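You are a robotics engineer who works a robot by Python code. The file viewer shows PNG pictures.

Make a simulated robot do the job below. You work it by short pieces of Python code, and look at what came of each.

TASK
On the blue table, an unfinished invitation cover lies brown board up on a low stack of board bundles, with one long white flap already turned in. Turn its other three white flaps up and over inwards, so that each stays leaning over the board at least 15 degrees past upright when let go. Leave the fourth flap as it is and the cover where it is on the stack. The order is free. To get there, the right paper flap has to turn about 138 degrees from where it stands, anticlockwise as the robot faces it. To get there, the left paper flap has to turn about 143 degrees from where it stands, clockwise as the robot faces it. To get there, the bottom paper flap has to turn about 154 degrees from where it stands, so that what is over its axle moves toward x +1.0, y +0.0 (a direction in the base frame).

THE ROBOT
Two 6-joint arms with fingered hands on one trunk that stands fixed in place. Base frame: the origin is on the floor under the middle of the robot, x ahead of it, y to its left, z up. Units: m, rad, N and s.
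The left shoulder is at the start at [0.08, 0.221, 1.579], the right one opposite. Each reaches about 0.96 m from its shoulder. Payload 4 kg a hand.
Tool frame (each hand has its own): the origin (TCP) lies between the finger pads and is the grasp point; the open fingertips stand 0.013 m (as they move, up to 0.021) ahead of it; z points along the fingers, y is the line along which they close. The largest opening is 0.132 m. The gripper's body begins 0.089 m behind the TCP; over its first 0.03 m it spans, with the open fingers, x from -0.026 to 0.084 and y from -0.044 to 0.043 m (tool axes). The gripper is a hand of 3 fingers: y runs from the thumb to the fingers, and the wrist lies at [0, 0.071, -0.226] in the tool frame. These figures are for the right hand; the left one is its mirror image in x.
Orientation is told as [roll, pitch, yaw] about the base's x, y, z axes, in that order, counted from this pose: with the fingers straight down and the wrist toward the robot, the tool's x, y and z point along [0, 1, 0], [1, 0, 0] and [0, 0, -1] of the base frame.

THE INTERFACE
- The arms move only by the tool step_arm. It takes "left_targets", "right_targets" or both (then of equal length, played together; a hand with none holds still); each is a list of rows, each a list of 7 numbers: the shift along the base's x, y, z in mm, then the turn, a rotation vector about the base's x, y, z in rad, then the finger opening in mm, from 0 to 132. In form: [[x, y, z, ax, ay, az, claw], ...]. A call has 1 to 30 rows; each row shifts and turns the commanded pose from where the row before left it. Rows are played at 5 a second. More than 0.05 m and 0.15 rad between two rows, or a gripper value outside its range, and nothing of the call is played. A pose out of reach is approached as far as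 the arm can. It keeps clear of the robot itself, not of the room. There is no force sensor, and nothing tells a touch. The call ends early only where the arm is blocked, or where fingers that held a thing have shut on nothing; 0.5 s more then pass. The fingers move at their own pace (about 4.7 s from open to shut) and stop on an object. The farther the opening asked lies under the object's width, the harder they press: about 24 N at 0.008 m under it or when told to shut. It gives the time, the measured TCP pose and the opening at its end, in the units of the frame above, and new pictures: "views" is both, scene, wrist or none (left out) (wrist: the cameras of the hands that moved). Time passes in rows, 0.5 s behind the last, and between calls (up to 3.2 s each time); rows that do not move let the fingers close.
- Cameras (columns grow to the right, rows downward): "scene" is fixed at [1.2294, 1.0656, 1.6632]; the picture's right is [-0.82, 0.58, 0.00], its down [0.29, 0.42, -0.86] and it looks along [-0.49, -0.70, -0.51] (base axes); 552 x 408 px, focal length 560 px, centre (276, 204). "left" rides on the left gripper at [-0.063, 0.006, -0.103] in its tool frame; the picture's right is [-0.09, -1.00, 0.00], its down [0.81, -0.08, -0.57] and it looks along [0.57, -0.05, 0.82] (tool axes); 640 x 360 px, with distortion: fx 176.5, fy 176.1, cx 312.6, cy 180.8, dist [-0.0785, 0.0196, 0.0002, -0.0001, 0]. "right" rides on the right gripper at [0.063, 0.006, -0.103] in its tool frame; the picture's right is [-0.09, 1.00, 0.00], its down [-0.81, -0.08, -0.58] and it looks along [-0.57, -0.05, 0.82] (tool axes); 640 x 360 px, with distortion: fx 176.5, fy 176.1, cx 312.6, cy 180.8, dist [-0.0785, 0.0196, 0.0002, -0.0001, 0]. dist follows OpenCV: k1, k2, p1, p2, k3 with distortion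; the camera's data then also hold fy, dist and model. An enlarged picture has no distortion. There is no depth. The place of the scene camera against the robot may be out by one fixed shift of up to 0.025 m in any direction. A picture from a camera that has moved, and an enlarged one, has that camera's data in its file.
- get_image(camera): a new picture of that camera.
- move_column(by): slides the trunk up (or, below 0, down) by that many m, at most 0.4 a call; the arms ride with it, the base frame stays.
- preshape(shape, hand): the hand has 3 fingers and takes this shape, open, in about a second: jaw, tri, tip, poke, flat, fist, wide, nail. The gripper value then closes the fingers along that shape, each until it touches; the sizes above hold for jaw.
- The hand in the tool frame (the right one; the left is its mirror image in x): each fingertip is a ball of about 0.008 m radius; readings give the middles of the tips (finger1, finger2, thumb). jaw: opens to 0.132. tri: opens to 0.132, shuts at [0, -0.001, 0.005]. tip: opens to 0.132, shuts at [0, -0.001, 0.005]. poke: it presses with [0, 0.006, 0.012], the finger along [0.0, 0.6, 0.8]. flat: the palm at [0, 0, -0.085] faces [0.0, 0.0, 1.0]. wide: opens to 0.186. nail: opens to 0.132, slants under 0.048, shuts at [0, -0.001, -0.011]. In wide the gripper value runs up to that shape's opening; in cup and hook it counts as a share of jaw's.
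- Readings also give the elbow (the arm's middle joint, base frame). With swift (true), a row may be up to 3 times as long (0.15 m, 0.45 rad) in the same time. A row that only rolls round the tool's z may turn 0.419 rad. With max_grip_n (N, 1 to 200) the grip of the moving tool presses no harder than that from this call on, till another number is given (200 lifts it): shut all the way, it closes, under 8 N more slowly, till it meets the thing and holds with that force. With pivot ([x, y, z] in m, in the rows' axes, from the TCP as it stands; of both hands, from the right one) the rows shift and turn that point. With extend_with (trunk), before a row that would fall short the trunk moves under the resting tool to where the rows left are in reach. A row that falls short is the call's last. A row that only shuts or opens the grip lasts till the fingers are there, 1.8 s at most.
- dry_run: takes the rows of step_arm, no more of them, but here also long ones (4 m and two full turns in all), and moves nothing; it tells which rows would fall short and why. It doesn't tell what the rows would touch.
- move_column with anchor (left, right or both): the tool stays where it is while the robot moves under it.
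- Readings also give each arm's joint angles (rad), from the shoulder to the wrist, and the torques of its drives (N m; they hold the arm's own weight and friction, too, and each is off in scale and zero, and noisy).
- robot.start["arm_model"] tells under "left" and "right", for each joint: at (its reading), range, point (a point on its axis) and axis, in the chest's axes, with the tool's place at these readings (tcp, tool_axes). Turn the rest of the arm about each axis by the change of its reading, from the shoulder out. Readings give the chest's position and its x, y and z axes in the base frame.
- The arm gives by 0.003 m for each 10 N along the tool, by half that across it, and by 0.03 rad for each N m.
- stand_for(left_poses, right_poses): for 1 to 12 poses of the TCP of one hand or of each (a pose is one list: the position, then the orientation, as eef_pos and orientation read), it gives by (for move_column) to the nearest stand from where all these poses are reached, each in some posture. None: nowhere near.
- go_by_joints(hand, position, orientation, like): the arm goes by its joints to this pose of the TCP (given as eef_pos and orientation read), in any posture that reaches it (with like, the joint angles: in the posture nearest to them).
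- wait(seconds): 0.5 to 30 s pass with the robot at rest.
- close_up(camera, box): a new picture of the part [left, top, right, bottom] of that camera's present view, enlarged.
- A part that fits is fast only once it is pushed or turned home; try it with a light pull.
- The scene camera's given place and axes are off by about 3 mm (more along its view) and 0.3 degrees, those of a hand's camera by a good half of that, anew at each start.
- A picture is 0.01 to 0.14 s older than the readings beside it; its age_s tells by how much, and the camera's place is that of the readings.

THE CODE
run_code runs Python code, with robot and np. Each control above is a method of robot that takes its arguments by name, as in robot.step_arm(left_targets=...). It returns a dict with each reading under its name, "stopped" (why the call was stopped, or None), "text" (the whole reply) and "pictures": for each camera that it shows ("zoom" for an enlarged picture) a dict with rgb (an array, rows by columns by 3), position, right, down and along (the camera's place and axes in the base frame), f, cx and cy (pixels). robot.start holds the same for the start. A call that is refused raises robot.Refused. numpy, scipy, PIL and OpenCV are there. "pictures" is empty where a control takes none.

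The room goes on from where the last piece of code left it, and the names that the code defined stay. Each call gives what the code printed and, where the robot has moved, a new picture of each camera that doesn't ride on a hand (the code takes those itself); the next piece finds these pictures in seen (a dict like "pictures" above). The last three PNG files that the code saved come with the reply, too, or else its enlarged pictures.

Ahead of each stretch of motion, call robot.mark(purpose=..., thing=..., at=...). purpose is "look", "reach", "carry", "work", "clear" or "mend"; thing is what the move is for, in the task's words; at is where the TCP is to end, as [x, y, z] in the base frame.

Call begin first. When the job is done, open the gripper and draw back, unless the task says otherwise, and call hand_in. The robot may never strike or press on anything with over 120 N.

Request:
begin()

```text
The code runs in /workdir/runs/start0.
clock: 0.0
left_eef_pos: [0.442, 0.5933, 0.9808]
left_orientation: [-0.001, 0.001, -0.001]
left_finger_gap: 0.1319
left_shape: jaw
left_fingertips: [[-0.0124, 0.0736, 0.0053], [0.0125, 0.0745, 0.0046], [0.0002, -0.0747, 0.0039]]
left_joint angles: [0.714, 0.564, 0.0, 0.901, -0.475, -1.983, -0.789]
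left_joint torques: [0.01, 19.81, -1.04, 8.92, -0.38, -0.2, 0.06]
left_elbow: [0.2552, 0.3734, 1.2817]
right_eef_pos: [0.5834, -0.3999, 0.9816]
right_orientation: [-0.001, 0.001, 0.001]
right_finger_gap: 0.1321
right_shape: jaw
right_fingertips: [[0.0121, 0.0745, 0.0042], [-0.0121, 0.0744, 0.0047], [-0.0006, -0.0744, 0.0039]]
right_joint angles: [0.305, 0.707, 0.0, 0.649, -0.215, -2.021, -0.332]
right_joint torques: [0.76, 16.76, -1.02, 7.55, -0.41, -0.77, 0.16]
right_elbow: [0.3447, -0.3016, 1.3193]
trunk travel left (down, up): [-0.832, 0.008]
chest position: [0.0053, -0.0006, 1.5787]
chest axes: [[1.0, -0.0002, -0.0031], [0.0002, 1.0, -0.0005], [0.0031, 0.0005, 1.0]]
at 0 s; pictures: scene
```

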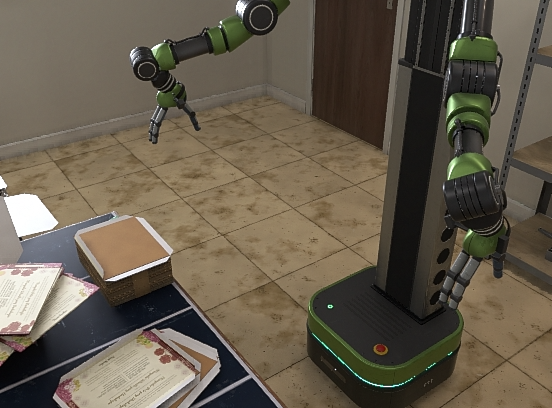

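```python
from PIL import Image
import json
print({k:(v if k not in('pictures',) else None) for k,v in robot.start.items()})
r=robot.close_up(camera="scene",box=[60,195,190,315])
z=r['pictures']['zoom']; print({k:v for k,v in z.items() if k!='rgb'}, z['rgb'].shape)
Image.fromarray(z['rgb']).save('z0.png')
z0=z
for c in ('left','right'):
    r=robot.get_image(camera=c)
    p=r['pictures'][c]; print({k:v for k,v in p.items() if k!='rgb'})
    Image.fromarray(p['rgb']).save(c+'.png')
```

```text
{'stopped': None, 'text': 'clock: 0.0\nleft_eef_pos: [0.442, 0.5933, 0.9808]\nleft_orientation: [-0.001, 0.001, -0.001]\nleft_finger_gap: 0.1319\nleft_shape: jaw\nleft_fingertips: [[-0.0124, 0.0736, 0.0053], [0.0125, 0.0745, 0.0046], [0.0002, -0.0747, 0.0039]]\nleft_joint angles: [0.714, 0.564, 0.0, 0.901, -0.475, -1.983, -0.789]\nleft_joint torques: [0.01, 19.81, -1.04, 8.92, -0.38, -0.2, 0.06]\nleft_elbow: [0.2552, 0.3734, 1.2817]\nright_eef_pos: [0.5834, -0.3999, 0.9816]\nright_orientation: [-0.001, 0.001, 0.001]\nright_finger_gap: 0.1321\nright_shape: jaw\nright_fingertips: [[0.0121, 0.0745, 0.0042], [-0.0121, 0.0744, 0.0047], [-0.0006, -0.0744, 0.0039]]\nright_joint angles: [0.305, 0.707, 0.0, 0.649, -0.215, -2.021, -0.332]\nright_joint torques: [0.76, 16.76, -1.02, 7.55, -0.41, -0.77, 0.16]\nright_elbow: [0.3447, -0.3016, 1.3193]\ntrunk travel left (down, up): [-0.832, 0.008]\nchest position: [0.0053, -0.0006, 1.5787]\nchest axes: [[1.0, -0.0002, -0.0031], [0.0002, 1.0, -0.0005], [0.0031, 0.0005, 1.0]]', 'clock': 0.0, 'left_eef_pos': [0.442, 0.5933, 0.9808], 'left_orientation': [-0.001, 0.001, -0.001], 'left_finger_gap': 0.1319, 'left_shape': 'jaw', 'left_fingertips': [[-0.0124, 0.0736, 0.0053], [0.0125, 0.0745, 0.0046], [0.0002, -0.0747, 0.0039]], 'left_joint angles': [0.714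, 0.564, 0.0, 0.901, -0.475, -1.983, -0.789], 'left_joint torques': [0.01, 19.81, -1.04, 8.92, -0.38, -0.2, 0.06], 'left_elbow': [0.2552, 0.3734, 1.2817], 'right_eef_pos': [0.5834, -0.3999, 0.9816], 'right_orientation': [-0.001, 0.001, 0.001], 'right_finger_gap': 0.1321, 'right_shape': 'jaw', 'right_fingertips': [[0.0121, 0.0745, 0.0042], [-0.0121, 0.0744, 0.0047], [-0.0006, -0.0744, 0.0039]], 'right_joint angles': [0.305, 0.707, 0.0, 0.649, -0.215, -2.021, -0.332], 'right_joint torques': [0.76, 16.76, -1.02, 7.55, -0.41, -0.77, 0.16], 'right_elbow': [0.3447, -0.3016, 1.3193], 'trunk travel left (down, up)': [-0.832, 0.008], 'chest position': [0.0053, -0.0006, 1.5787], 'chest axes': [[1.0, -0.0002, -0.0031], [0.0002, 1.0, -0.0005], [0.0031, 0.0005, 1.0]], 'pictures': None, 'arm_model': {'left': {'at': [0.71367, 0.56322, 0.0, 0.90042, -0.47525, -1.98234, -0.78924], 'range': [[-1.8675, 1.8675], [-1.15192, 2.16421], [0.0, 0.0], [0.03491, 2.56563], [-2.86234, 2.86234], [-2.00713, 2.00713], [-3.00197, 3.00197]], 'point': [[0.0748, 0.22, 0.1041], [0.0752, 0.2201, 0.0005], [0.1208, 0.2594, -0.0945], [0.2517, 0.3723, -0.2957], [0.331, 0.4409, -0.3449], [0.5059, 0.5923, -0.3692], [0.4612, 0.5923, -0.423]], 'axis': [[-0.0031, -0.0005, 1.0], [0.6546, -0.7559, 0.0016], [0.0, 0.0, 0.0], [0.6546, -0.7559, 0.0016], [-0.7519, -0.6509, 0.1044], [0.5464, -0.704, -0.4536], [0.6388, 0.0, 0.7694]], 'slides': [False, False, False, False, False, False, False], 'tcp': [0.4363, 0.5923, -0.5952], 'tool_axes': [[-0.0004, 1.0, 0.0003], [1.0, 0.0004, 0.0052], [0.0052, 0.0003, -1.0]]}, 'right': {'at': [0.30491, 0.70738, 0.0, 0.64891, -0.21537, -2.02022, -0.33161], 'range': [[-1.8675, 1.8675], [-1.15192, 2.16421], [0.0, 0.0], [0.03491, 2.56563], [-2.86234, 2.86234], [-2.00713, 2.00713], [-3.00197, 3.00197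]], 'point': [[0.0748, -0.2216, 0.1039], [0.0752, -0.2216, 0.0003], [0.1451, -0.2435, -0.085], [0.3359, -0.3033, -0.2593], [0.4304, -0.3329, -0.3194], [0.6473, -0.4011, -0.3683], [0.6026, -0.4011, -0.4222]], 'axis': [[0.0031, 0.0005, -1.0], [-0.3002, -0.9539, -0.0014], [0.0, 0.0, 0.0], [-0.3002, -0.9539, -0.0014], [0.9326, -0.2933, -0.2102], [-0.2506, -0.9456, 0.2075], [-0.639, 0.0005, -0.7692]], 'slides': [False, False, False, False, False, False, False], 'tcp': [0.5777, -0.401, -0.5943], 'tool_axes': [[0.0002, 1.0, 0.0005], [1.0, -0.0002, 0.0049], [0.0049, 0.0005, -1.0]]}}}
{'position': array([1.2294, 1.0656, 1.6632]), 'right': array([-0.8176,  0.5758,  0.    ]), 'down': array([ 0.295 ,  0.4189, -0.8588]), 'along': array([-0.4945, -0.7022, -0.5123]), 'f': 1905.7, 'cx': 789.4, 'cy': 30.6, 'age_s': 0.014} (408, 552, 3)
{'position': array([0.4483, 0.53  , 1.082 ]), 'right': array([-0.9957, -0.0928,  0.0013]), 'down': array([-0.0753,  0.815 ,  0.5746]), 'along': array([-0.0544,  0.572 , -0.8185]), 'f': 176.5, 'cx': 312.6, 'cy': 180.8, 'fy': 176.1, 'dist': array([-0.0785,  0.0196,  0.0002, -0.0001,  0.    ]), 'model': 'radial', 'age_s': 0.028}
{'position': array([ 0.5888, -0.3369,  1.0839]), 'right': array([ 0.9957, -0.0928, -0.0013]), 'down': array([-0.0751, -0.8145,  0.5753]), 'along': array([-0.0544, -0.5727, -0.818 ]), 'f': 176.5, 'cx': 312.6, 'cy': 180.8, 'fy': 176.1, 'dist': array([-0.0785,  0.0196,  0.0002, -0.0001,  0.    ]), 'model': 'radial', 'age_s': 0.043}
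at 0 s; pictures: z0.png, left.png, right.png
```

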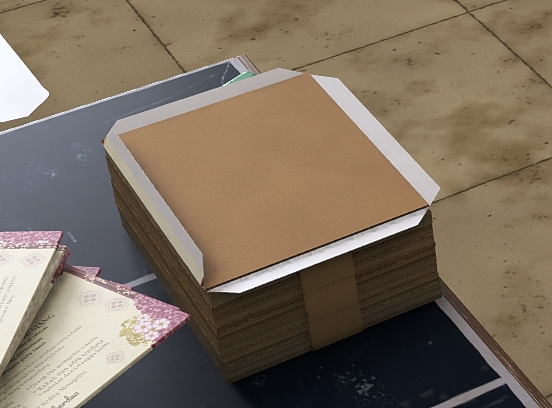

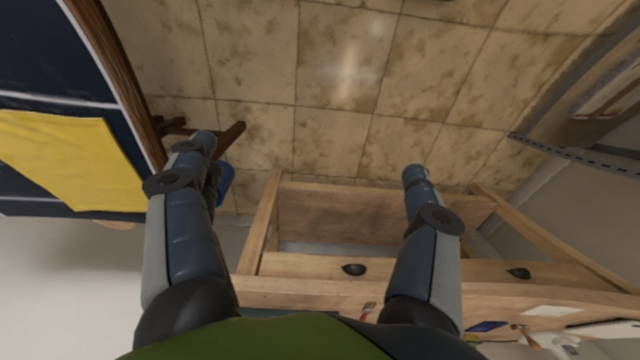

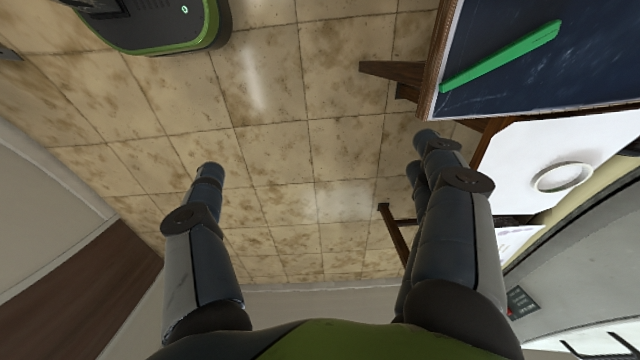

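```python
def zoom(cam,box,name):
    r=robot.close_up(camera=cam,box=box)
    z=r['pictures']['zoom']
    im=Image.fromarray(z['rgb']); im=im.resize((im.width*2,im.height*2),Image.LANCZOS); im.save(name)
    print(name,{k:v for k,v in z.items() if k in('f','cx','cy')}, z['rgb'].shape)
    return z
za=zoom('scene',[68,205,180,288],'za.png')
zb=zoom('scene',[85,250,160,310],'zb.png')
zc=zoom('scene',[120,225,195,285],'zc.png')
```

```text
za.png {'f': 2755.2, 'cx': 1023.2, 'cy': -4.9} (408, 552, 3)
zb.png {'f': 3811.3, 'cx': 1319.8, 'cy': -312.8} (408, 552, 3)
zc.png {'f': 3811.3, 'cx': 1081.8, 'cy': -142.8} (408, 552, 3)
at 0 s; pictures: za.png, zb.png, zc.png
```

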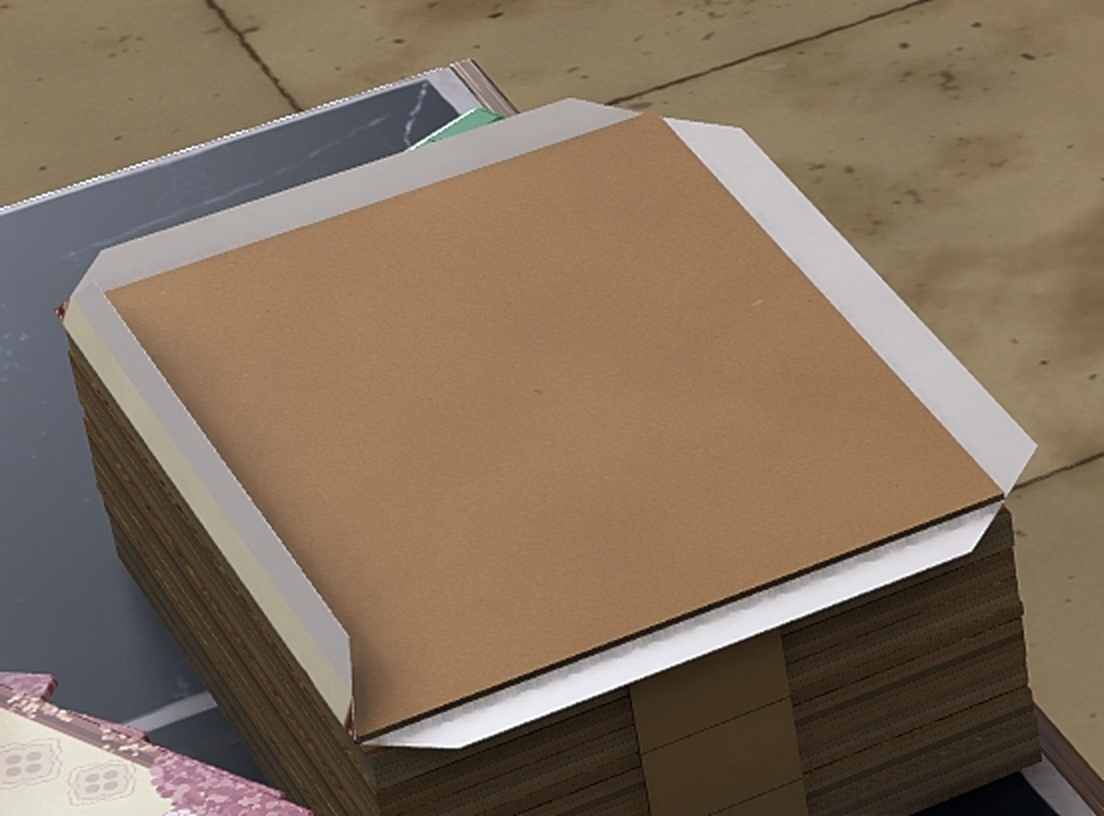

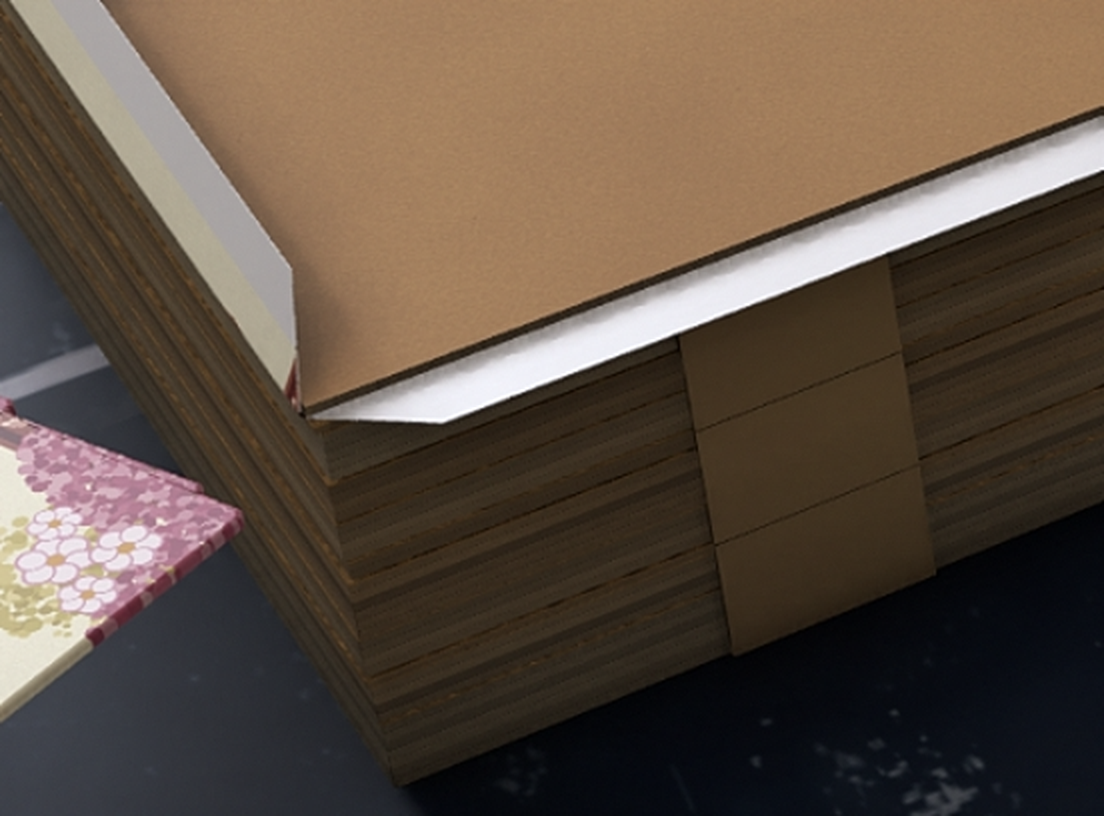

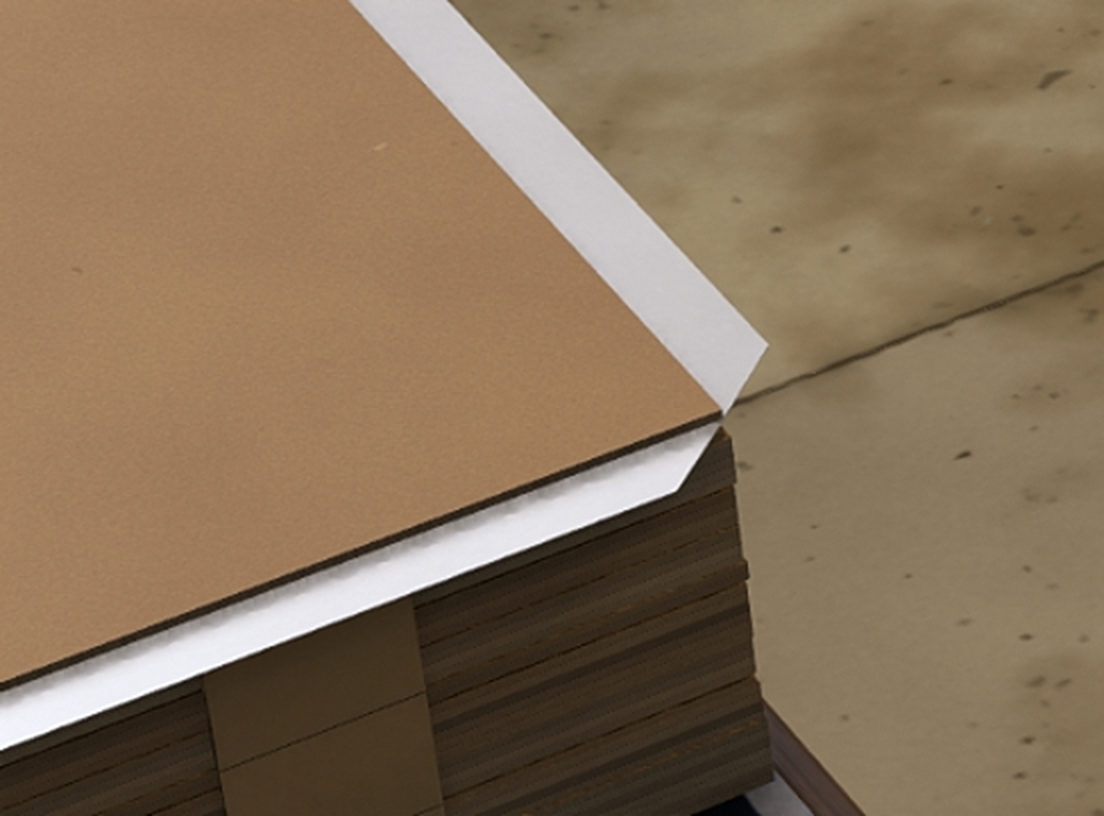

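```python
zr=zoom('scene',[130,90,222,158],'zr.png')
zl=zoom('scene',[420,235,530,316],'zl.png')
zt=zoom('right',[400,10,600,140],'zt.png')
print({k:v for k,v in zt.items() if k!='rgb'})
```

```text
zr.png {'f': 3362.9, 'cx': 876.0, 'cy': 684.0} (408, 552, 3)
zl.png {'f': 2812.6, 'cx': -722.6, 'cy': -154.8} (408, 552, 3)
zt.png {'f': 440.6, 'cx': -172.6, 'cy': 462.7} (358, 640, 3)
{'position': array([ 0.5888, -0.3369,  1.0839]), 'right': array([ 0.9957, -0.0928, -0.0013]), 'down': array([-0.0751, -0.8145,  0.5753]), 'along': array([-0.0544, -0.5727, -0.818 ]), 'f': 440.6, 'cx': -172.6, 'cy': 462.7, 'age_s': 0.043}
at 0 s; pictures: zr.png, zl.png, zt.png
```

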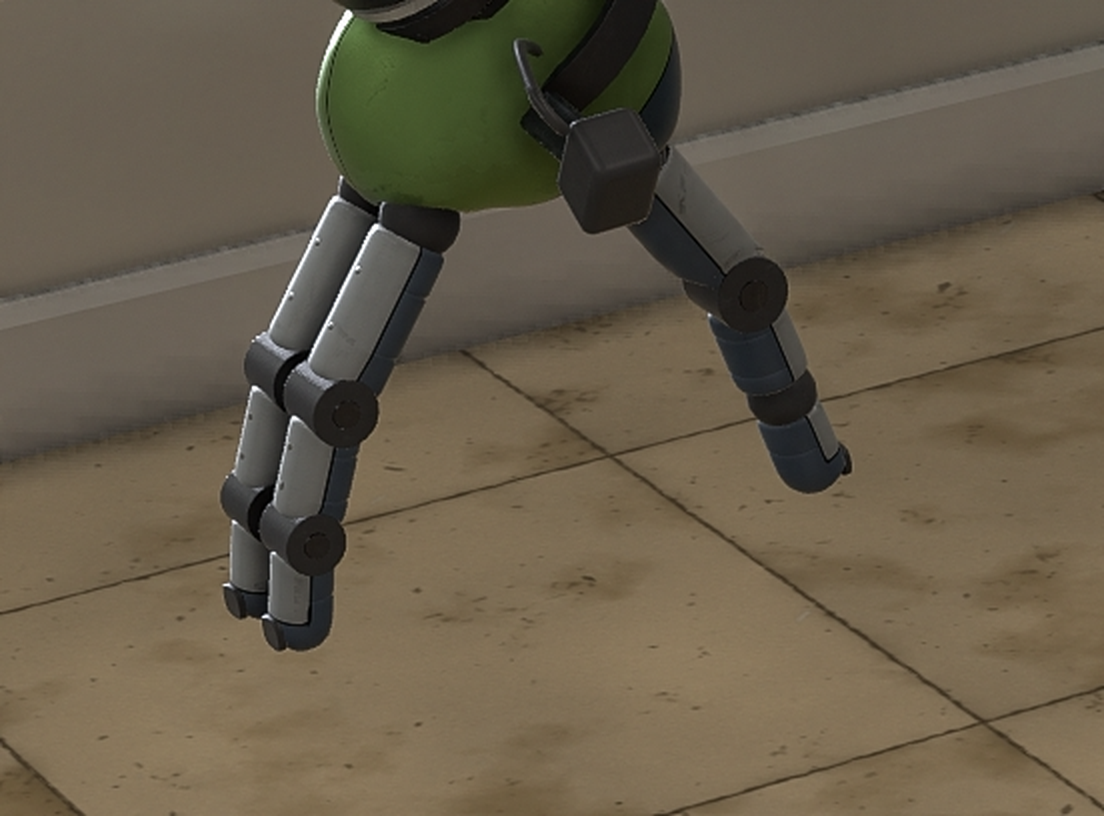

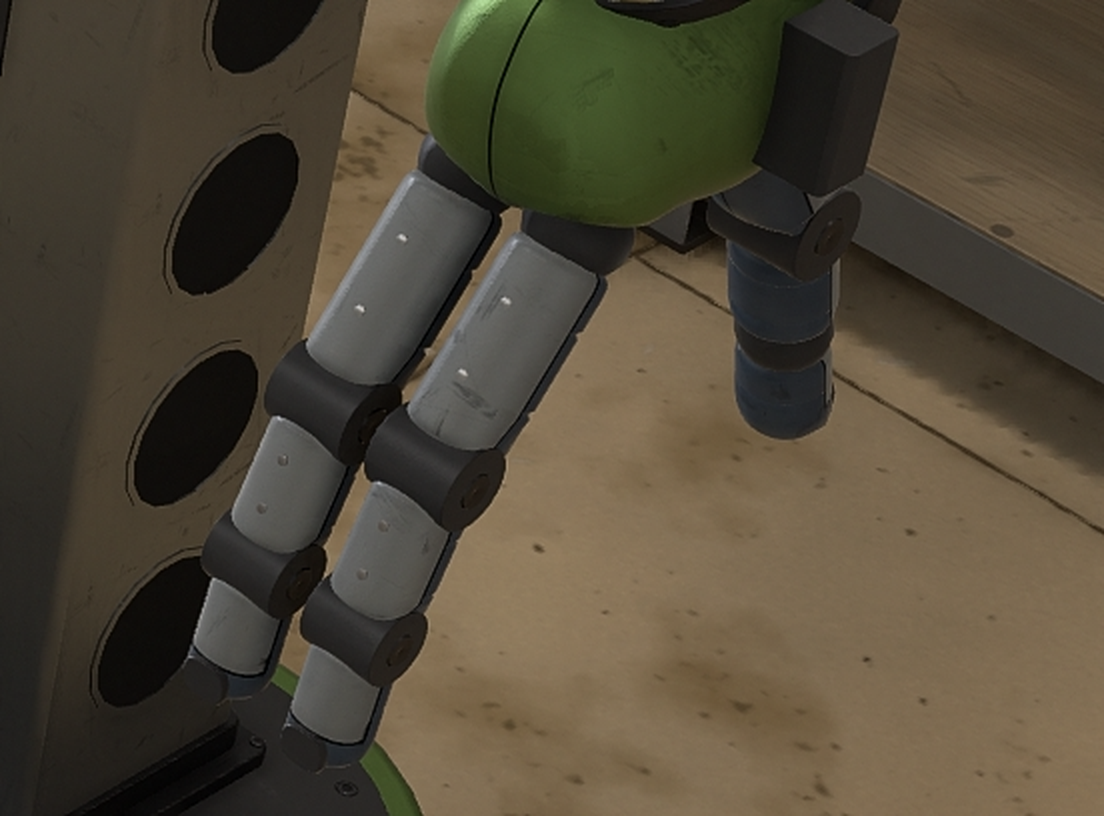

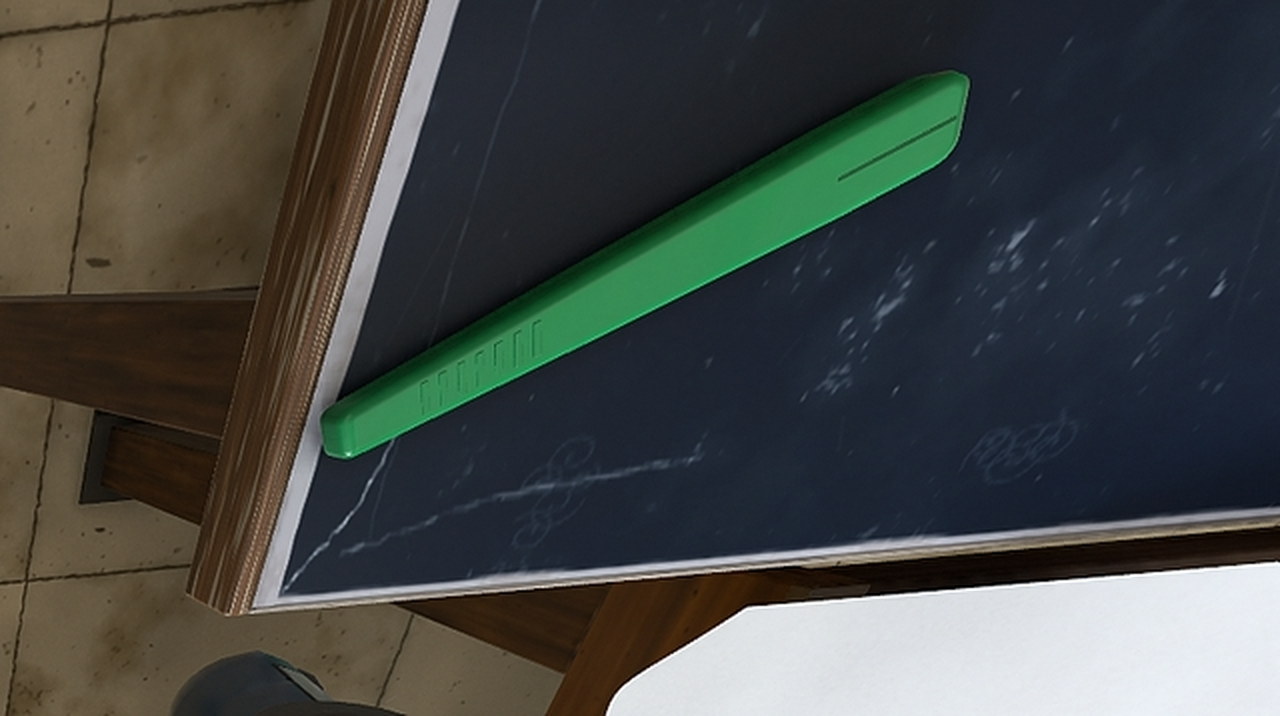

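```python
from scipy.spatial.transform import Rotation as Rot
from scipy.optimize import least_squares
R0=np.array([[0,1,0],[1,0,0],[0,0,-1]],float).T
def Rof(o): return Rot.from_euler('xyz',o).as_matrix()@R0
def proj(c,P,sh=np.zeros(3),s=2):
    d=np.asarray(P)-(c['position']+sh)
    return s*np.array([c['cx']+c['f']*(d@c['right'])/(d@c['along']), c['cy']+c['f']*(d@c['down'])/(d@c['along'])])
def ray(c,uv,s=2):
    u,v=np.array(uv)/s
    d=c['along']+c['right']*(u-c['cx'])/c['f']+c['down']*(v-c['cy'])/c['f']
    return d/np.linalg.norm(d)
def onz(c,uv,z,sh=np.zeros(3),s=2):
    d=ray(c,uv,s); o=c['position']+sh
    return o+d*(z-o[2])/d[2]
def tri(rs):
    A=np.zeros((3,3));b=np.zeros(3)
    for o,d in rs:
        M=np.eye(3)-np.outer(d,d);A+=M;b+=M@o
    P=np.linalg.solve(A,b)
    return P,[np.linalg.norm(np.cross(P-o,d)) for o,d in rs]
S=robot.start
def tips(S,h): return np.array(S[h+'_eef_pos'])+np.array(S[h+'_fingertips'])@Rof(S[h+'_orientation']).T
np.set_printoptions(precision=4,suppress=True)
tr=tips(S,'right');tl=tips(S,'left')
for p in tr: print(p,proj(zr,p))
for p in tl: print(p,proj(zl,p))
obs=[(zr,tr[0],(302,621)),(zr,tr[2],(809,461)),(zl,tl[2],(784,392)),(zl,tl[1],(333,724)),(zl,tl[0],(236,656))]
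f=lambda sh: np.concatenate([proj(c,P,sh)-uv for c,P,uv in obs])
o=least_squares(f,np.zeros(3));print(o.x,o.fun)
sh=o.x
print(tri([(za['position']+sh,ray(za,(425,79))),(zt['position'],ray(zt,(281,596)))]))
print(tri([(za['position']+sh,ray(za,(450,65))),(zt['position'],ray(zt,(249,610)))]))
```

```text
[ 0.6579 -0.3877  0.9773] [249.7201 602.307 ]
[ 0.6578 -0.4119  0.9768] [209.4339 570.9875]
[ 0.509  -0.4006  0.9778] [763.7154 446.185 ]
[0.5156 0.5808 0.9754] [192.6634 642.5114]
[0.5165 0.6057 0.9761] [296.1686 714.8894]
[0.3673 0.5936 0.977 ] [750.7869 386.5094]
[ 0.0123 -0.0006  0.0077] [-1.521  -1.1086  0.2474  2.7999  0.2352  4.8889  3.4757 -0.9585 -2.7842
 -4.8179]
(array([ 0.8069, -0.4439,  0.7529]), [np.float64(6.875678903421696e-05), np.float64(6.875678903424486e-05)])
(array([ 0.7971, -0.4481,  0.7525]), [np.float64(9.425856891115502e-05), np.float64(9.42585689109482e-05)])
at 0 s; pictures: none, as the robot has not moved
```

```python
zT=0.7527
b1=onz(zb,(397,785),zT,sh); b2=onz(zc,(775,780),zT,sh); b3=onz(za,(118,553),zT,sh)
print(b1,b2,b3)
for z in (0.83,0.84,0.85,0.86,0.87):
    A=onz(zb,(303,407),z,sh);B=onz(zc,(721,409),z,sh);C=onz(za,(655,111),z,sh);D=onz(za,(62,305),z,sh)
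    print(z,A,B,C,D,np.linalg.norm(A-B),np.linalg.norm(B-C))
# table edge
for c,uv in ((zc,(765,700)),(zc,(862,815)),(za,(470,60))): print(onz(c,uv,zT,sh))
```

```text
[ 0.969  -0.0213  0.7527] [ 0.7998 -0.0219  0.7527] [ 0.9689 -0.2525  0.7527]
0.83 [ 0.9689 -0.0345  0.83  ] [ 0.7962 -0.0357  0.83  ] [ 0.7959 -0.2624  0.83  ] [ 0.9673 -0.2617  0.83  ] 0.1727633247850675 0.22672518731659283
0.84 [ 0.9722 -0.0215  0.84  ] [ 0.8015 -0.0226  0.84  ] [ 0.8012 -0.2467  0.84  ] [ 0.9705 -0.2459  0.84  ] 0.17070888224084105 0.22402904870470666
0.85 [ 0.9754 -0.0084  0.85  ] [ 0.8068 -0.0095  0.85  ] [ 0.8065 -0.2309  0.85  ] [ 0.9738 -0.2301  0.85  ] 0.1686544396966149 0.22133291009282027
0.86 [0.9787 0.0047 0.86  ] [0.8121 0.0036 0.86  ] [ 0.8118 -0.2151  0.86  ] [ 0.977  -0.2143  0.86  ] 0.16659999715238855 0.21863677148093408
0.87 [0.9819 0.0178 0.87  ] [0.8174 0.0166 0.87  ] [ 0.8171 -0.1993  0.87  ] [ 0.9803 -0.1986  0.87  ] 0.1645455546081622 0.21594063286904747
[ 0.7904 -0.0452  0.7527]
[ 0.791  -0.0029  0.7527]
[ 0.7909 -0.4472  0.7527]
at 0 s; pictures: none, as the robot has not moved
```

```python
zB=0.84
A=onz(zb,(303,407),zB,sh);B=onz(zc,(721,409),zB,sh);C=onz(za,(655,111),zB,sh);D=A+C-B
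def fitflap(c,P,Q,uvP,uvQ,a0=0.4,sh=sh,dz=-0.002):
    m=(P+Q)/2+[0,0,dz]; e=(P-Q)/np.linalg.norm(P-Q); cen=(A+C)/2
    n=np.cross(e,[0,0,1]); n*=np.sign(n@(m-cen))
    def f(p):
        L,w,a=p; t=m+w*(np.cos(a)*n+np.sin(a)*np.array([0,0,1]))
        return np.r_[proj(c,t+L*e,sh)-uvP,proj(c,t-L*e,sh)-uvQ]
    o=least_squares(f,[0.07,0.02,a0]); return o.x[0],o.x[1],np.degrees(o.x[2]),o.fun
print('left',fitflap(za,A,B,(461,748),(972,553)))
print('bottom',fitflap(za,B,C,(1037,445),(742,128)))
print('right',fitflap(za,C,D,(571,98),(101,250)))
print('top',fitflap(za,A,D,(349,636),(100,285),2.2))
AM=S['arm_model']
def fk(h,q,chest):
    m=AM[h]; R=np.eye(3); t=np.zeros(3); pts=[]
    for i in range(7):
        ax=np.array(m['axis'][i]); p=np.array(m['point'][i])
        pts.append(R@p+t)
        if np.linalg.norm(ax)<0.5: continue
        Ri=Rot.from_rotvec(ax/np.linalg.norm(ax)*(q[i]-m['at'][i])).as_matrix()
        t=R@(p-Ri@p)+t; R=R@Ri
    CA=np.array(S['chest axes']).T
    return chest+CA@(R@np.array(m['tcp'])+t), CA@R@np.array(m['tool_axes']).T, chest+np.array(pts)@CA.T
ch0=np.array(S['chest position'])
for h in('left','right'): print(fk(h,S[h+'_joint angles'],ch0)[:2])
def ik(h,P,R,chest,q0=None):
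    m=AM[h]; idx=[0,1,3,4,5,6]; rg=np.array(m['range'])[idx]
    q0=np.array(m['at'] if q0 is None else q0)
    def f(x):
        q=np.zeros(7);q[idx]=x; p,r,_=fk(h,q,chest)
        return np.r_[p-P,0.2*Rot.from_matrix(r@R.T).as_rotvec()]
    o=least_squares(f,np.clip(q0[idx],rg[:,0]+1e-3,rg[:,1]-1e-3),bounds=(rg[:,0],rg[:,1]))
    q=np.zeros(7);q[idx]=o.x
    return q,np.linalg.norm(o.fun)
```

```text
left (np.float64(0.06700741302067999), np.float64(0.019712093351270662), np.float64(7.382045291185411), array([ 0.1104,  0.2883, -0.116 , -0.303 ]))
bottom (np.float64(0.09397965984280948), np.float64(0.018075087991089173), np.float64(-3.7148685080016923), array([ 0.3202, -0.2992, -0.3497,  0.3268]))
right (np.float64(0.06744320929326318), np.float64(0.017225150070021983), np.float64(14.648062009498693), array([-0.0931, -0.2867,  0.0891,  0.2744]))
top (np.float64(0.0926096708540807), np.float64(0.018341258643098234), np.float64(114.65338440004321), array([ 0.5429, -0.3878, -0.5959,  0.4257]))
(array([0.4402, 0.5917, 0.9824]), array([[-0.001 ,  1.    ,  0.0028],
       [ 1.    ,  0.001 ,  0.0003],
       [ 0.0003,  0.0028, -1.    ]]))
(array([ 0.5807, -0.4018,  0.9827]), array([[ 0.0004,  1.    ,  0.0009],
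       [ 1.    , -0.0004,  0.0009],
       [ 0.0009,  0.0009, -1.    ]]))
at 0 s; pictures: none, as the robot has not moved
```

```python
FL=[(A,B,(461,748),(972,553)),(B,C,(1037,445),(742,128)),(C,D,(571,98),(101,250)),(A,D,(349,636),(100,285))]
def fj(p):
    w,dz,du,L1,L2,tgt,at=p; out=[]
    for (P,Q,uP,uQ),L,a in zip(FL,(L1,L2,L1,L2),np.radians([tgt-143,tgt-154,tgt-138,at])):
        m=(P+Q)/2+[0,0,dz]; e=(P-Q)/np.linalg.norm(P-Q); cen=(A+C)/2
        n=np.cross(e,[0,0,1]); n*=np.sign(n@(m-cen))
        t=m+du*n+w*(np.cos(a)*n+np.sin(a)*np.array([0,0,1]))
        out+=[proj(za,t+L*e,sh)-uP,proj(za,t-L*e,sh)-uQ]
    return np.concatenate(out)
o=least_squares(fj,[0.018,-0.002,0,0.067,0.094,155,115]);print(o.x,o.fun)
def Rpy(pitch,yaw,roll=0):
    # pitch forward (deg), yaw about base z, roll about tool z
    return Rot.from_euler('z',yaw,degrees=True).as_matrix()@Rot.from_euler('y',-pitch,degrees=True).as_matrix()@R0@Rot.from_euler('z',roll,degrees=True).as_matrix()
TH=np.array([0,-0.0745,0.004])
for dzc in (-0.2,-0.3,-0.4):
  for pitch in (50,60,70,80):
    s=''
    for h,P,yaw in (('left',[0.87,-0.08,0.848],-30),('left',[0.86,-0.04,0.848],-45),('right',[0.86,-0.24,0.83],20),('right',[0.86,-0.24,0.83],40),('right',[0.82,-0.14,0.83],10)):
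        R=Rpy(pitch,yaw); q,e=ik(h,np.array(P)-R@TH,R,ch0+[0,0,dzc]); s+=f' | {e:.3f} el{q[3]:.2f} w{q[5]:.2f}'
    print(dzc,pitch,s)
```

```text
[  0.017    0.0004   0.0015   0.0672   0.0933 141.3349 122.5153] [-2.0796  0.5471 -0.8789 -0.5627 -0.6222 -1.0778  0.9191  1.8949 -2.8073
  0.1609 -0.7322  0.0879  1.4406  0.9019 -1.5127 -0.8279]
-0.2 50  | 0.075 el0.21 w-0.95 | 0.061 el0.21 w-0.99 | 0.033 el0.21 w-1.03 | 0.043 el0.21 w-1.04 | 0.001 el0.21 w-1.09
-0.2 60  | 0.050 el0.21 w-0.84 | 0.040 el0.21 w-0.89 | 0.009 el0.21 w-0.91 | 0.027 el0.21 w-0.96 | 0.000 el0.79 w-1.18
-0.2 70  | 0.028 el0.21 w-0.70 | 0.023 el0.21 w-0.78 | 0.000 el0.54 w-0.91 | 0.017 el0.21 w-0.88 | 0.000 el0.99 w-1.04
-0.2 80  | 0.013 el0.21 w-0.51 | 0.013 el0.21 w-0.66 | 0.000 el0.69 w-0.80 | 0.014 el0.21 w-0.81 | 0.000 el1.07 w-0.85
-0.3 50  | 0.049 el0.21 w-1.12 | 0.036 el0.21 w-1.17 | 0.006 el0.21 w-1.24 | 0.017 el0.21 w-1.24 | 0.000 el0.82 w-1.54
-0.3 60  | 0.020 el0.21 w-1.02 | 0.012 el0.21 w-1.08 | 0.000 el0.74 w-1.34 | 0.000 el0.27 w-1.20 | 0.000 el1.09 w-1.47
-0.3 70  | 0.000 el0.49 w-1.01 | 0.000 el0.55 w-1.12 | 0.000 el0.97 w-1.25 | 0.000 el0.65 w-1.25 | 0.000 el1.26 w-1.33
-0.3 80  | 0.000 el0.77 w-0.93 | 0.000 el0.76 w-1.04 | 0.000 el1.08 w-1.11 | 0.000 el0.75 w-1.17 | 0.000 el1.36 w-1.14
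-0.4 50  | 0.034 el0.21 w-1.29 | 0.022 el0.21 w-1.35 | 0.000 el0.57 w-1.58 | 0.003 el0.21 w-1.42 | 0.000 el0.99 w-1.78
-0.4 60  | 0.004 el0.21 w-1.20 | 0.000 el0.43 w-1.37 | 0.000 el0.95 w-1.59 | 0.000 el0.71 w-1.55 | 0.000 el1.24 w-1.70
-0.4 70  | 0.000 el0.79 w-1.30 | 0.000 el0.83 w-1.39 | 0.000 el1.16 w-1.49 | 0.000 el0.91 w-1.50 | 0.000 el1.42 w-1.57
-0.4 80  | 0.000 el1.02 w-1.20 | 0.000 el1.01 w-1.29 | 0.000 el1.29 w-1.35 | 0.000 el1.01 w-1.41 | 0.000 el1.54 w-1.39
at 0 s; pictures: none, as the robot has not moved
```

```python
Rr=Rof(S['right_orientation']);Pr=np.array(S['right_eef_pos'])
def intool(c,uv,xt):
    o=Rr.T@(c['position']+sh-Pr); d=Rr.T@ray(c,uv); return o+d*(xt-o[0])/d[0]
for n,uv,xt in (('th0',(655,185),0),('th1',(752,294),0.012),('th2',(782,397),0),('thtip',(809,461),0),('thnail',(848,460),0),('f0',(420,222),0.012),('f1',(346,413),0.024),('f2',(317,545),0.023),('ftip',(302,621),0.012),('fnail',(272,633),0.012)):
    print(n,intool(zr,uv,xt))
z1=zoom('scene',[180,106,212,136],'z1.png')
z2=zoom('right',[150,145,270,245],'z2.png')
z3=zoom('scene',[0,240,260,408],'z3.png')
```

```text
th0 [-0.     -0.0374 -0.0809]
th1 [ 0.012  -0.0558 -0.0515]
th2 [ 0.     -0.0678 -0.0166]
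thtip [ 0.     -0.0741  0.0027]
thnail [ 0.     -0.0853  0.0052]
f0 [ 0.012   0.0316 -0.0904]
f1 [ 0.024   0.0613 -0.0518]
f2 [ 0.023   0.0723 -0.0194]
ftip [0.012  0.0741 0.0045]
fnail [0.012  0.0823 0.0056]
z1.png {'f': 7622.6, 'cx': 1364.0, 'cy': 1332.8} (408, 552, 3)
z2.png {'f': 592.2, 'cx': 682.9, 'cy': 128.0} (358, 640, 3)
z3.png {'f': 1190.0, 'cx': 586.0, 'cy': -25.1} (408, 552, 3)
at 0 s; pictures: z1.png, z2.png, z3.png
```

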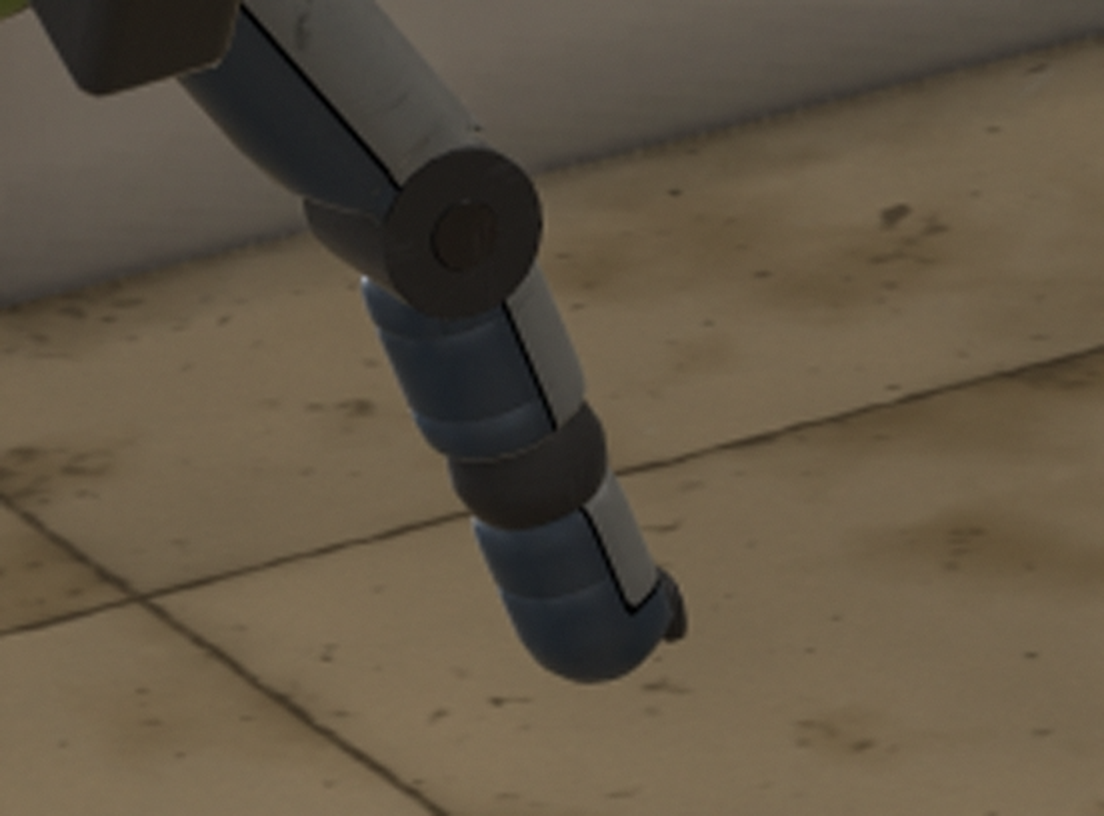

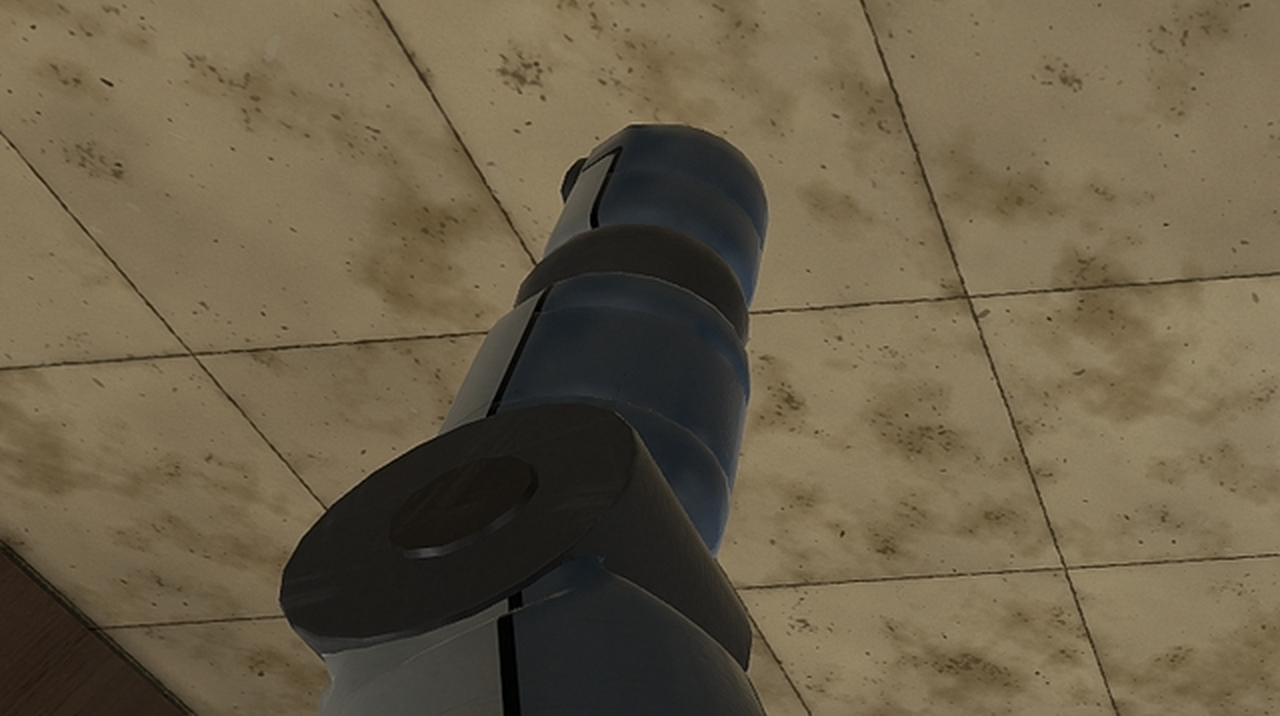

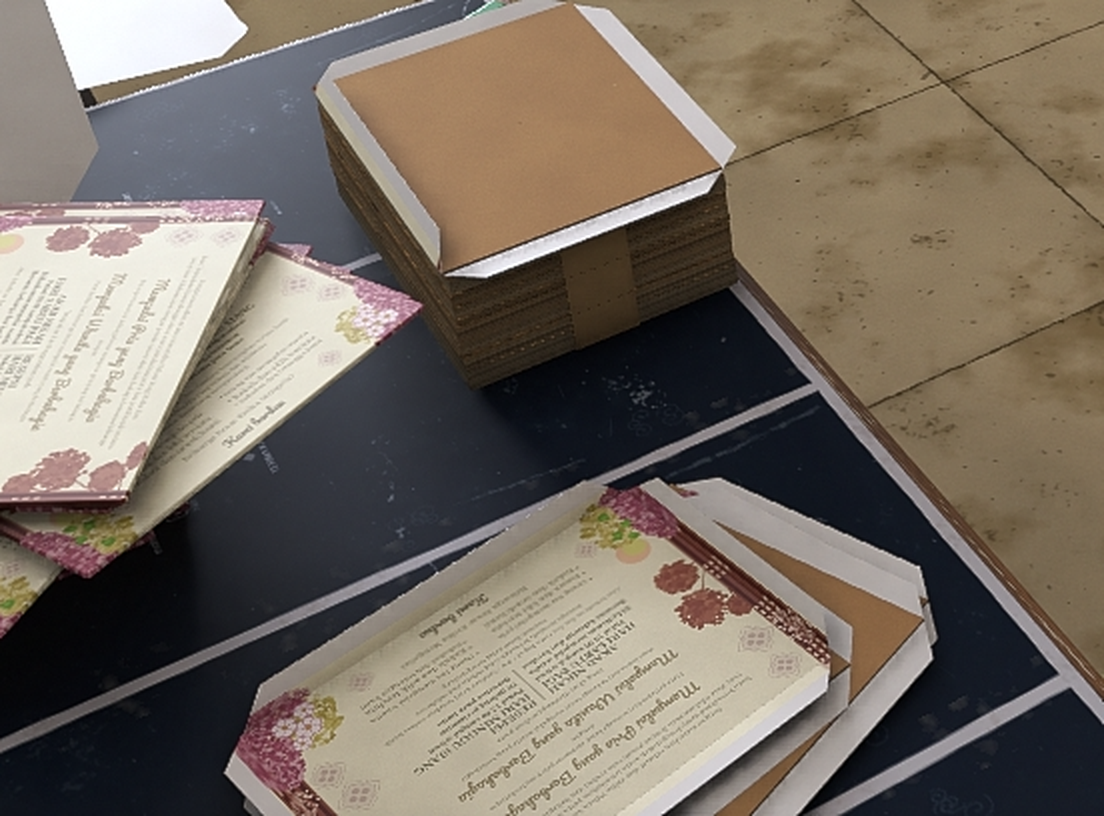

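```python
def spheres(h,tip,R,chest):
    sx=1 if h=='right' else -1; L=[]
    def seg(a,b,r,n=6):
        for t in np.linspace(0,1,n): L.append((np.array(a)*(1-t)+np.array(b)*t,r))
    seg(TH,(0,-0.056,-0.05),0.011);seg((0,-0.056,-0.05),(0,-0.03,-0.09),0.013)
    for x in(-0.012,0.012):
        seg((x,0.074,0.005),(x,0.061,-0.052),0.011);seg((x,0.061,-0.052),(x,0.032,-0.09),0.013)
    seg((0,-0.02,-0.112),(0,0.02,-0.112),0.034,3)
    L.append((np.array([sx*0.07,0.006,-0.113]),0.024))
    seg((0,0,-0.14),(0,0.071,-0.226),0.045)
    P=np.array(tip)-R@TH
    out=[(P+R@p,r) for p,r in L]
    q,e=ik(h,P,R,chest); pts=fk(h,q,chest)[2]
    for t in np.linspace(0,1,8): out.append((pts[3]*(1-t)+pts[5]*t,0.055))
    return out,q,e,pts
def clr(a,b): return min(np.linalg.norm(p-q)-r-s for p,r in a for q,s in b)
ch=ch0+[0,0,-0.4]
cases={'rflap':(([0.87,-0.10,0.85],Rpy(70,-38)),([0.87,-0.233,0.85],Rpy(75,42))),
'rflap0':(([0.87,-0.10,0.85],Rpy(70,-38)),([0.87,-0.265,0.826],Rpy(75,42))),
'bflap':(([0.87,-0.10,0.85],Rpy(70,-38)),([0.815,-0.175,0.85],Rpy(75,20))),
'rhold':(([0.87,-0.10,0.85],Rpy(70,-38)),([0.86,-0.195,0.85],Rpy(70,30))),
'lflap':(([0.87,-0.035,0.85],Rpy(75,-45)),([0.86,-0.195,0.85],Rpy(70,30)))}
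for k,(l,r) in cases.items():
    a,ql,el,pl=spheres('left',*l,ch);b,qr,er,pr=spheres('right',*r,ch)
    print(k,round(clr(a,b),3),ql,round(el,4),qr,round(er,4),pl[3],pr[3])
for tipl,tipr in (([0.70,0.05,0.94],[0.74,-0.36,0.94]),([0.72,0.05,0.96],[0.74,-0.33,0.96])):
    a,ql,el,pl=spheres('left',tipl,Rpy(70,-38),ch0);b,qr,er,pr=spheres('right',tipr,Rpy(75,30),ch0)
    print(ql,el,qr,er)
```

```text
rflap 0.036 [-0.3183  1.0918  0.      0.6636  0.1784 -1.2622 -0.3562] 0.0 [ 0.2024  0.95    0.      0.9011  0.4826 -1.4702 -0.8908] 0.0 [0.4132 0.1097 1.0397] [ 0.4008 -0.288   0.9916]
rflap0 0.069 [-0.3183  1.0918  0.      0.6636  0.1784 -1.2622 -0.3562] 0.0 [ 0.2489  0.9683  0.      0.7948  0.504  -1.4141 -0.973 ] 0.0 [0.4132 0.1097 1.0397] [ 0.4007 -0.3037  0.9976]
bflap 0.019 [-0.3183  1.0918  0.      0.6636  0.1784 -1.2622 -0.3562] 0.0 [ 0.028   0.6327  0.      1.5023  0.2129 -1.5582 -0.3167] 0.0 [0.4132 0.1097 1.0397] [ 0.3327 -0.2293  0.8989]
rhold -0.004 [-0.3183  1.0918  0.      0.6636  0.1784 -1.2622 -0.3562] 0.0 [ 0.0874  0.8618  0.      1.119   0.2911 -1.5404 -0.5547] 0.0 [0.4132 0.1097 1.0397] [ 0.3886 -0.2493  0.9635]
lflap 0.066 [-0.1859  0.9692  0.      0.8637  0.3403 -1.3229 -0.5967] 0.0 [ 0.0874  0.8618  0.      1.119   0.2911 -1.5404 -0.5547] 0.0 [0.4055 0.1582 0.9979] [ 0.3886 -0.2493  0.9635]
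[-0.1364  0.3347  0.      1.1061  0.3035 -0.9992 -0.6343] 9.178206634619915e-13 [ 0.4307  0.589   0.      0.6463  0.6138 -0.9488 -1.2476] 4.3123213181246256e-09
[-0.1311  0.3857  0.      1.0892  0.2998 -1.0333 -0.6283] 3.0379698444241836e-08 [ 0.3801  0.4949  0.      0.8697  0.5537 -1.0298 -1.1136] 1.6747644285213125e-09
at 0 s; pictures: none, as the robot has not moved
```

```python
last=S
cmd={h:[np.array(S[h+'_eef_pos']),Rof(S[h+'_orientation'])] for h in('left','right')}
def tipcmd(h): return cmd[h][0]+cmd[h][1]@TH
def ease(n):
    t=np.arange(1,n+1)/n; return 0.5*t+0.5*(0.5-0.5*np.cos(np.pi*t))
def line(p0,R0_,p1,R1,n):
    rv=Rot.from_matrix(R1@R0_.T).as_rotvec()
    return [(np.array(p0)*(1-t)+np.array(p1)*t,Rot.from_rotvec(rv*t).as_matrix()@R0_) for t in ease(n)]
def goto(h,p1,R1,n): return line(tipcmd(h),cmd[h][1],p1,cmd[h][1] if R1 is None else R1,n)
def rows(h,path):
    P,R=cmd[h]; out=[]
    for tip,Rn in path:
        Pn=tip-Rn@TH
        out.append([*map(float,(Pn-P)*1000),*map(float,Rot.from_matrix(Rn@R.T).as_rotvec()),132.0]); P,R=Pn,Rn
    return out,[P,R]
def report(r):
    print('t',r['clock'],'stopped',r['stopped'])
    for h in('left','right'):
        if h+'_eef_pos' in r: print(h,'thumb',tips(r,h)[2],'cmd',tipcmd(h),'tool',r[h+'_fingertips'][2],'tq',r[h+'_joint torques'])
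def play(left=None,right=None,dry=False,**kw):
    global last
    n=max(len(p) for p in(left,right) if p); a={};new={}
    for h,p in(('left',left),('right',right)):
        if p: a[h+'_targets'],new[h]=rows(h,list(p)+[p[-1]]*(n-len(p)))
    if dry: print(robot.dry_run(**a)['text']); return
    r=robot.step_arm(**a,**kw); cmd.update(new); last=r; report(r)
    if r['stopped']: print(r['text'])
    return r
pl=goto('left',[0.72,0.02,0.95],Rpy(70,-38),18); pr=goto('right',[0.735,-0.31,0.96],Rpy(75,42),18)
play(pl,pr,dry=True)
```

```text
left hand would fall short: row 3, 4 (row 3: joint 5 at its end (1 is at the shoulder); short by 0.035 m and 0.052 rad; another posture of the arm reaches the last pose; with extend_with the robot looks for a place from which the rows are in reach)
left fingertips at the last pose, as now bent (base frame): [[0.752, -0.022, 1.09], [0.767, -0.003, 1.09], [0.719, 0.019, 0.95]]
right fingertips at the last pose, as now bent (base frame): [[0.755, -0.275, 1.104], [0.771, -0.293, 1.104], [0.733, -0.31, 0.96]]
at 0 s; pictures: scene
```

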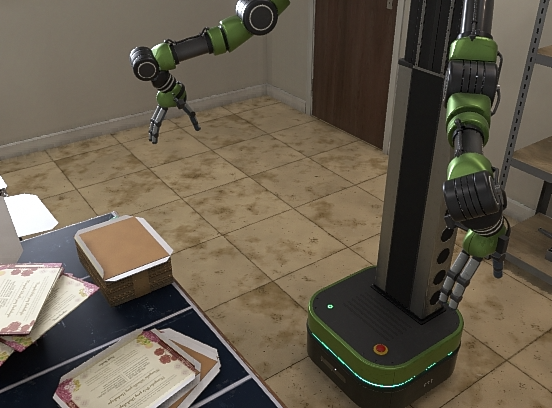

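```python
def goto2(h,p1,R1,n,pw=1.5):
    p0=tipcmd(h);Ra=cmd[h][1]; rv=Rot.from_matrix(R1@Ra.T).as_rotvec(); out=[]
    for k in range(1,n+1):
        u=k/n; t=0.15*u+0.85*(0.5-0.5*np.cos(np.pi*u)); tr_=1-(1-u)**pw
        out.append((p0*(1-t)+np.array(p1)*t,Rot.from_rotvec(rv*tr_).as_matrix()@Ra))
    return out
pl=goto2('left',[0.72,0.02,0.95],Rpy(70,-38),22); pr=goto2('right',[0.735,-0.31,0.96],Rpy(75,42),22,1.2)
print(np.max(np.linalg.norm(np.array(rows('left',pl)[0])[:,:3],axis=1)))
play(pl,pr,dry=True)
```

```text
43.82484239800179
right hand would fall short: row 1, 2 (row 1: joint 5 at its end (1 is at the shoulder); short by 0.006 m and 0.07 rad; another posture of the arm reaches the last pose; with extend_with the robot looks for a place from which the rows are in reach)
left fingertips at the last pose, as now bent (base frame): [[0.752, -0.022, 1.09], [0.767, -0.003, 1.09], [0.719, 0.019, 0.95]]
right fingertips at the last pose, as now bent (base frame): [[0.755, -0.275, 1.104], [0.771, -0.293, 1.104], [0.734, -0.31, 0.96]]
at 0 s; pictures: scene
```

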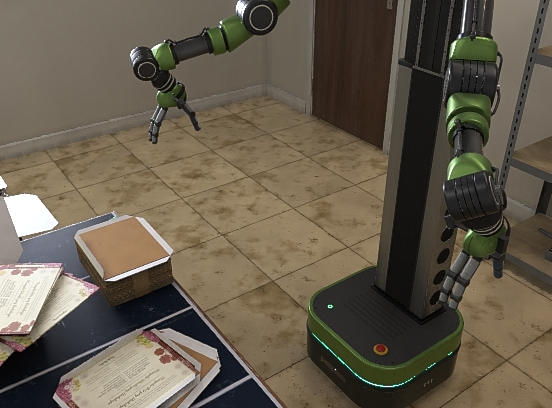

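```python
pr=goto('right',[0.735,-0.31,0.96],Rpy(75,42),22)
a={'left_targets':rows('left',pl)[0],'right_targets':rows('right',pr)[0]}
t=robot.dry_run(**a)['text'];print(t)
def tcp(path): return [float(v) for v in path[-1][0]-path[-1][1]@TH]
if 'short' not in t:
    robot.mark(purpose='reach',thing='invitation cover',at=tcp(pl))
    r=play(pl,pr,views='wrist')
    for c in('left','right'): Image.fromarray(r['pictures'][c]['rgb']).save(c+'.png')
```

```text
every row is in reach
left fingertips at the last pose, as now bent (base frame): [[0.752, -0.022, 1.09], [0.767, -0.003, 1.09], [0.719, 0.019, 0.95]]
right fingertips at the last pose, as now bent (base frame): [[0.755, -0.275, 1.104], [0.771, -0.293, 1.104], [0.734, -0.31, 0.96]]
t 5.8 stopped None
left thumb [0.7203 0.0197 0.9511] cmd [0.72 0.02 0.95] tool [0.0002, -0.0747, 0.0039] tq [0.47, 17.83, -0.84, 10.13, 0.24, 0.6, 0.06]
right thumb [ 0.7339 -0.3111  0.9613] cmd [ 0.735 -0.31   0.96 ] tool [-0.0006, -0.0744, 0.0039] tq [0.4, 15.31, -1.11, 9.21, 0.44, -0.27, 0.15]
at 6 s; pictures: scene, left.png, right.png
```

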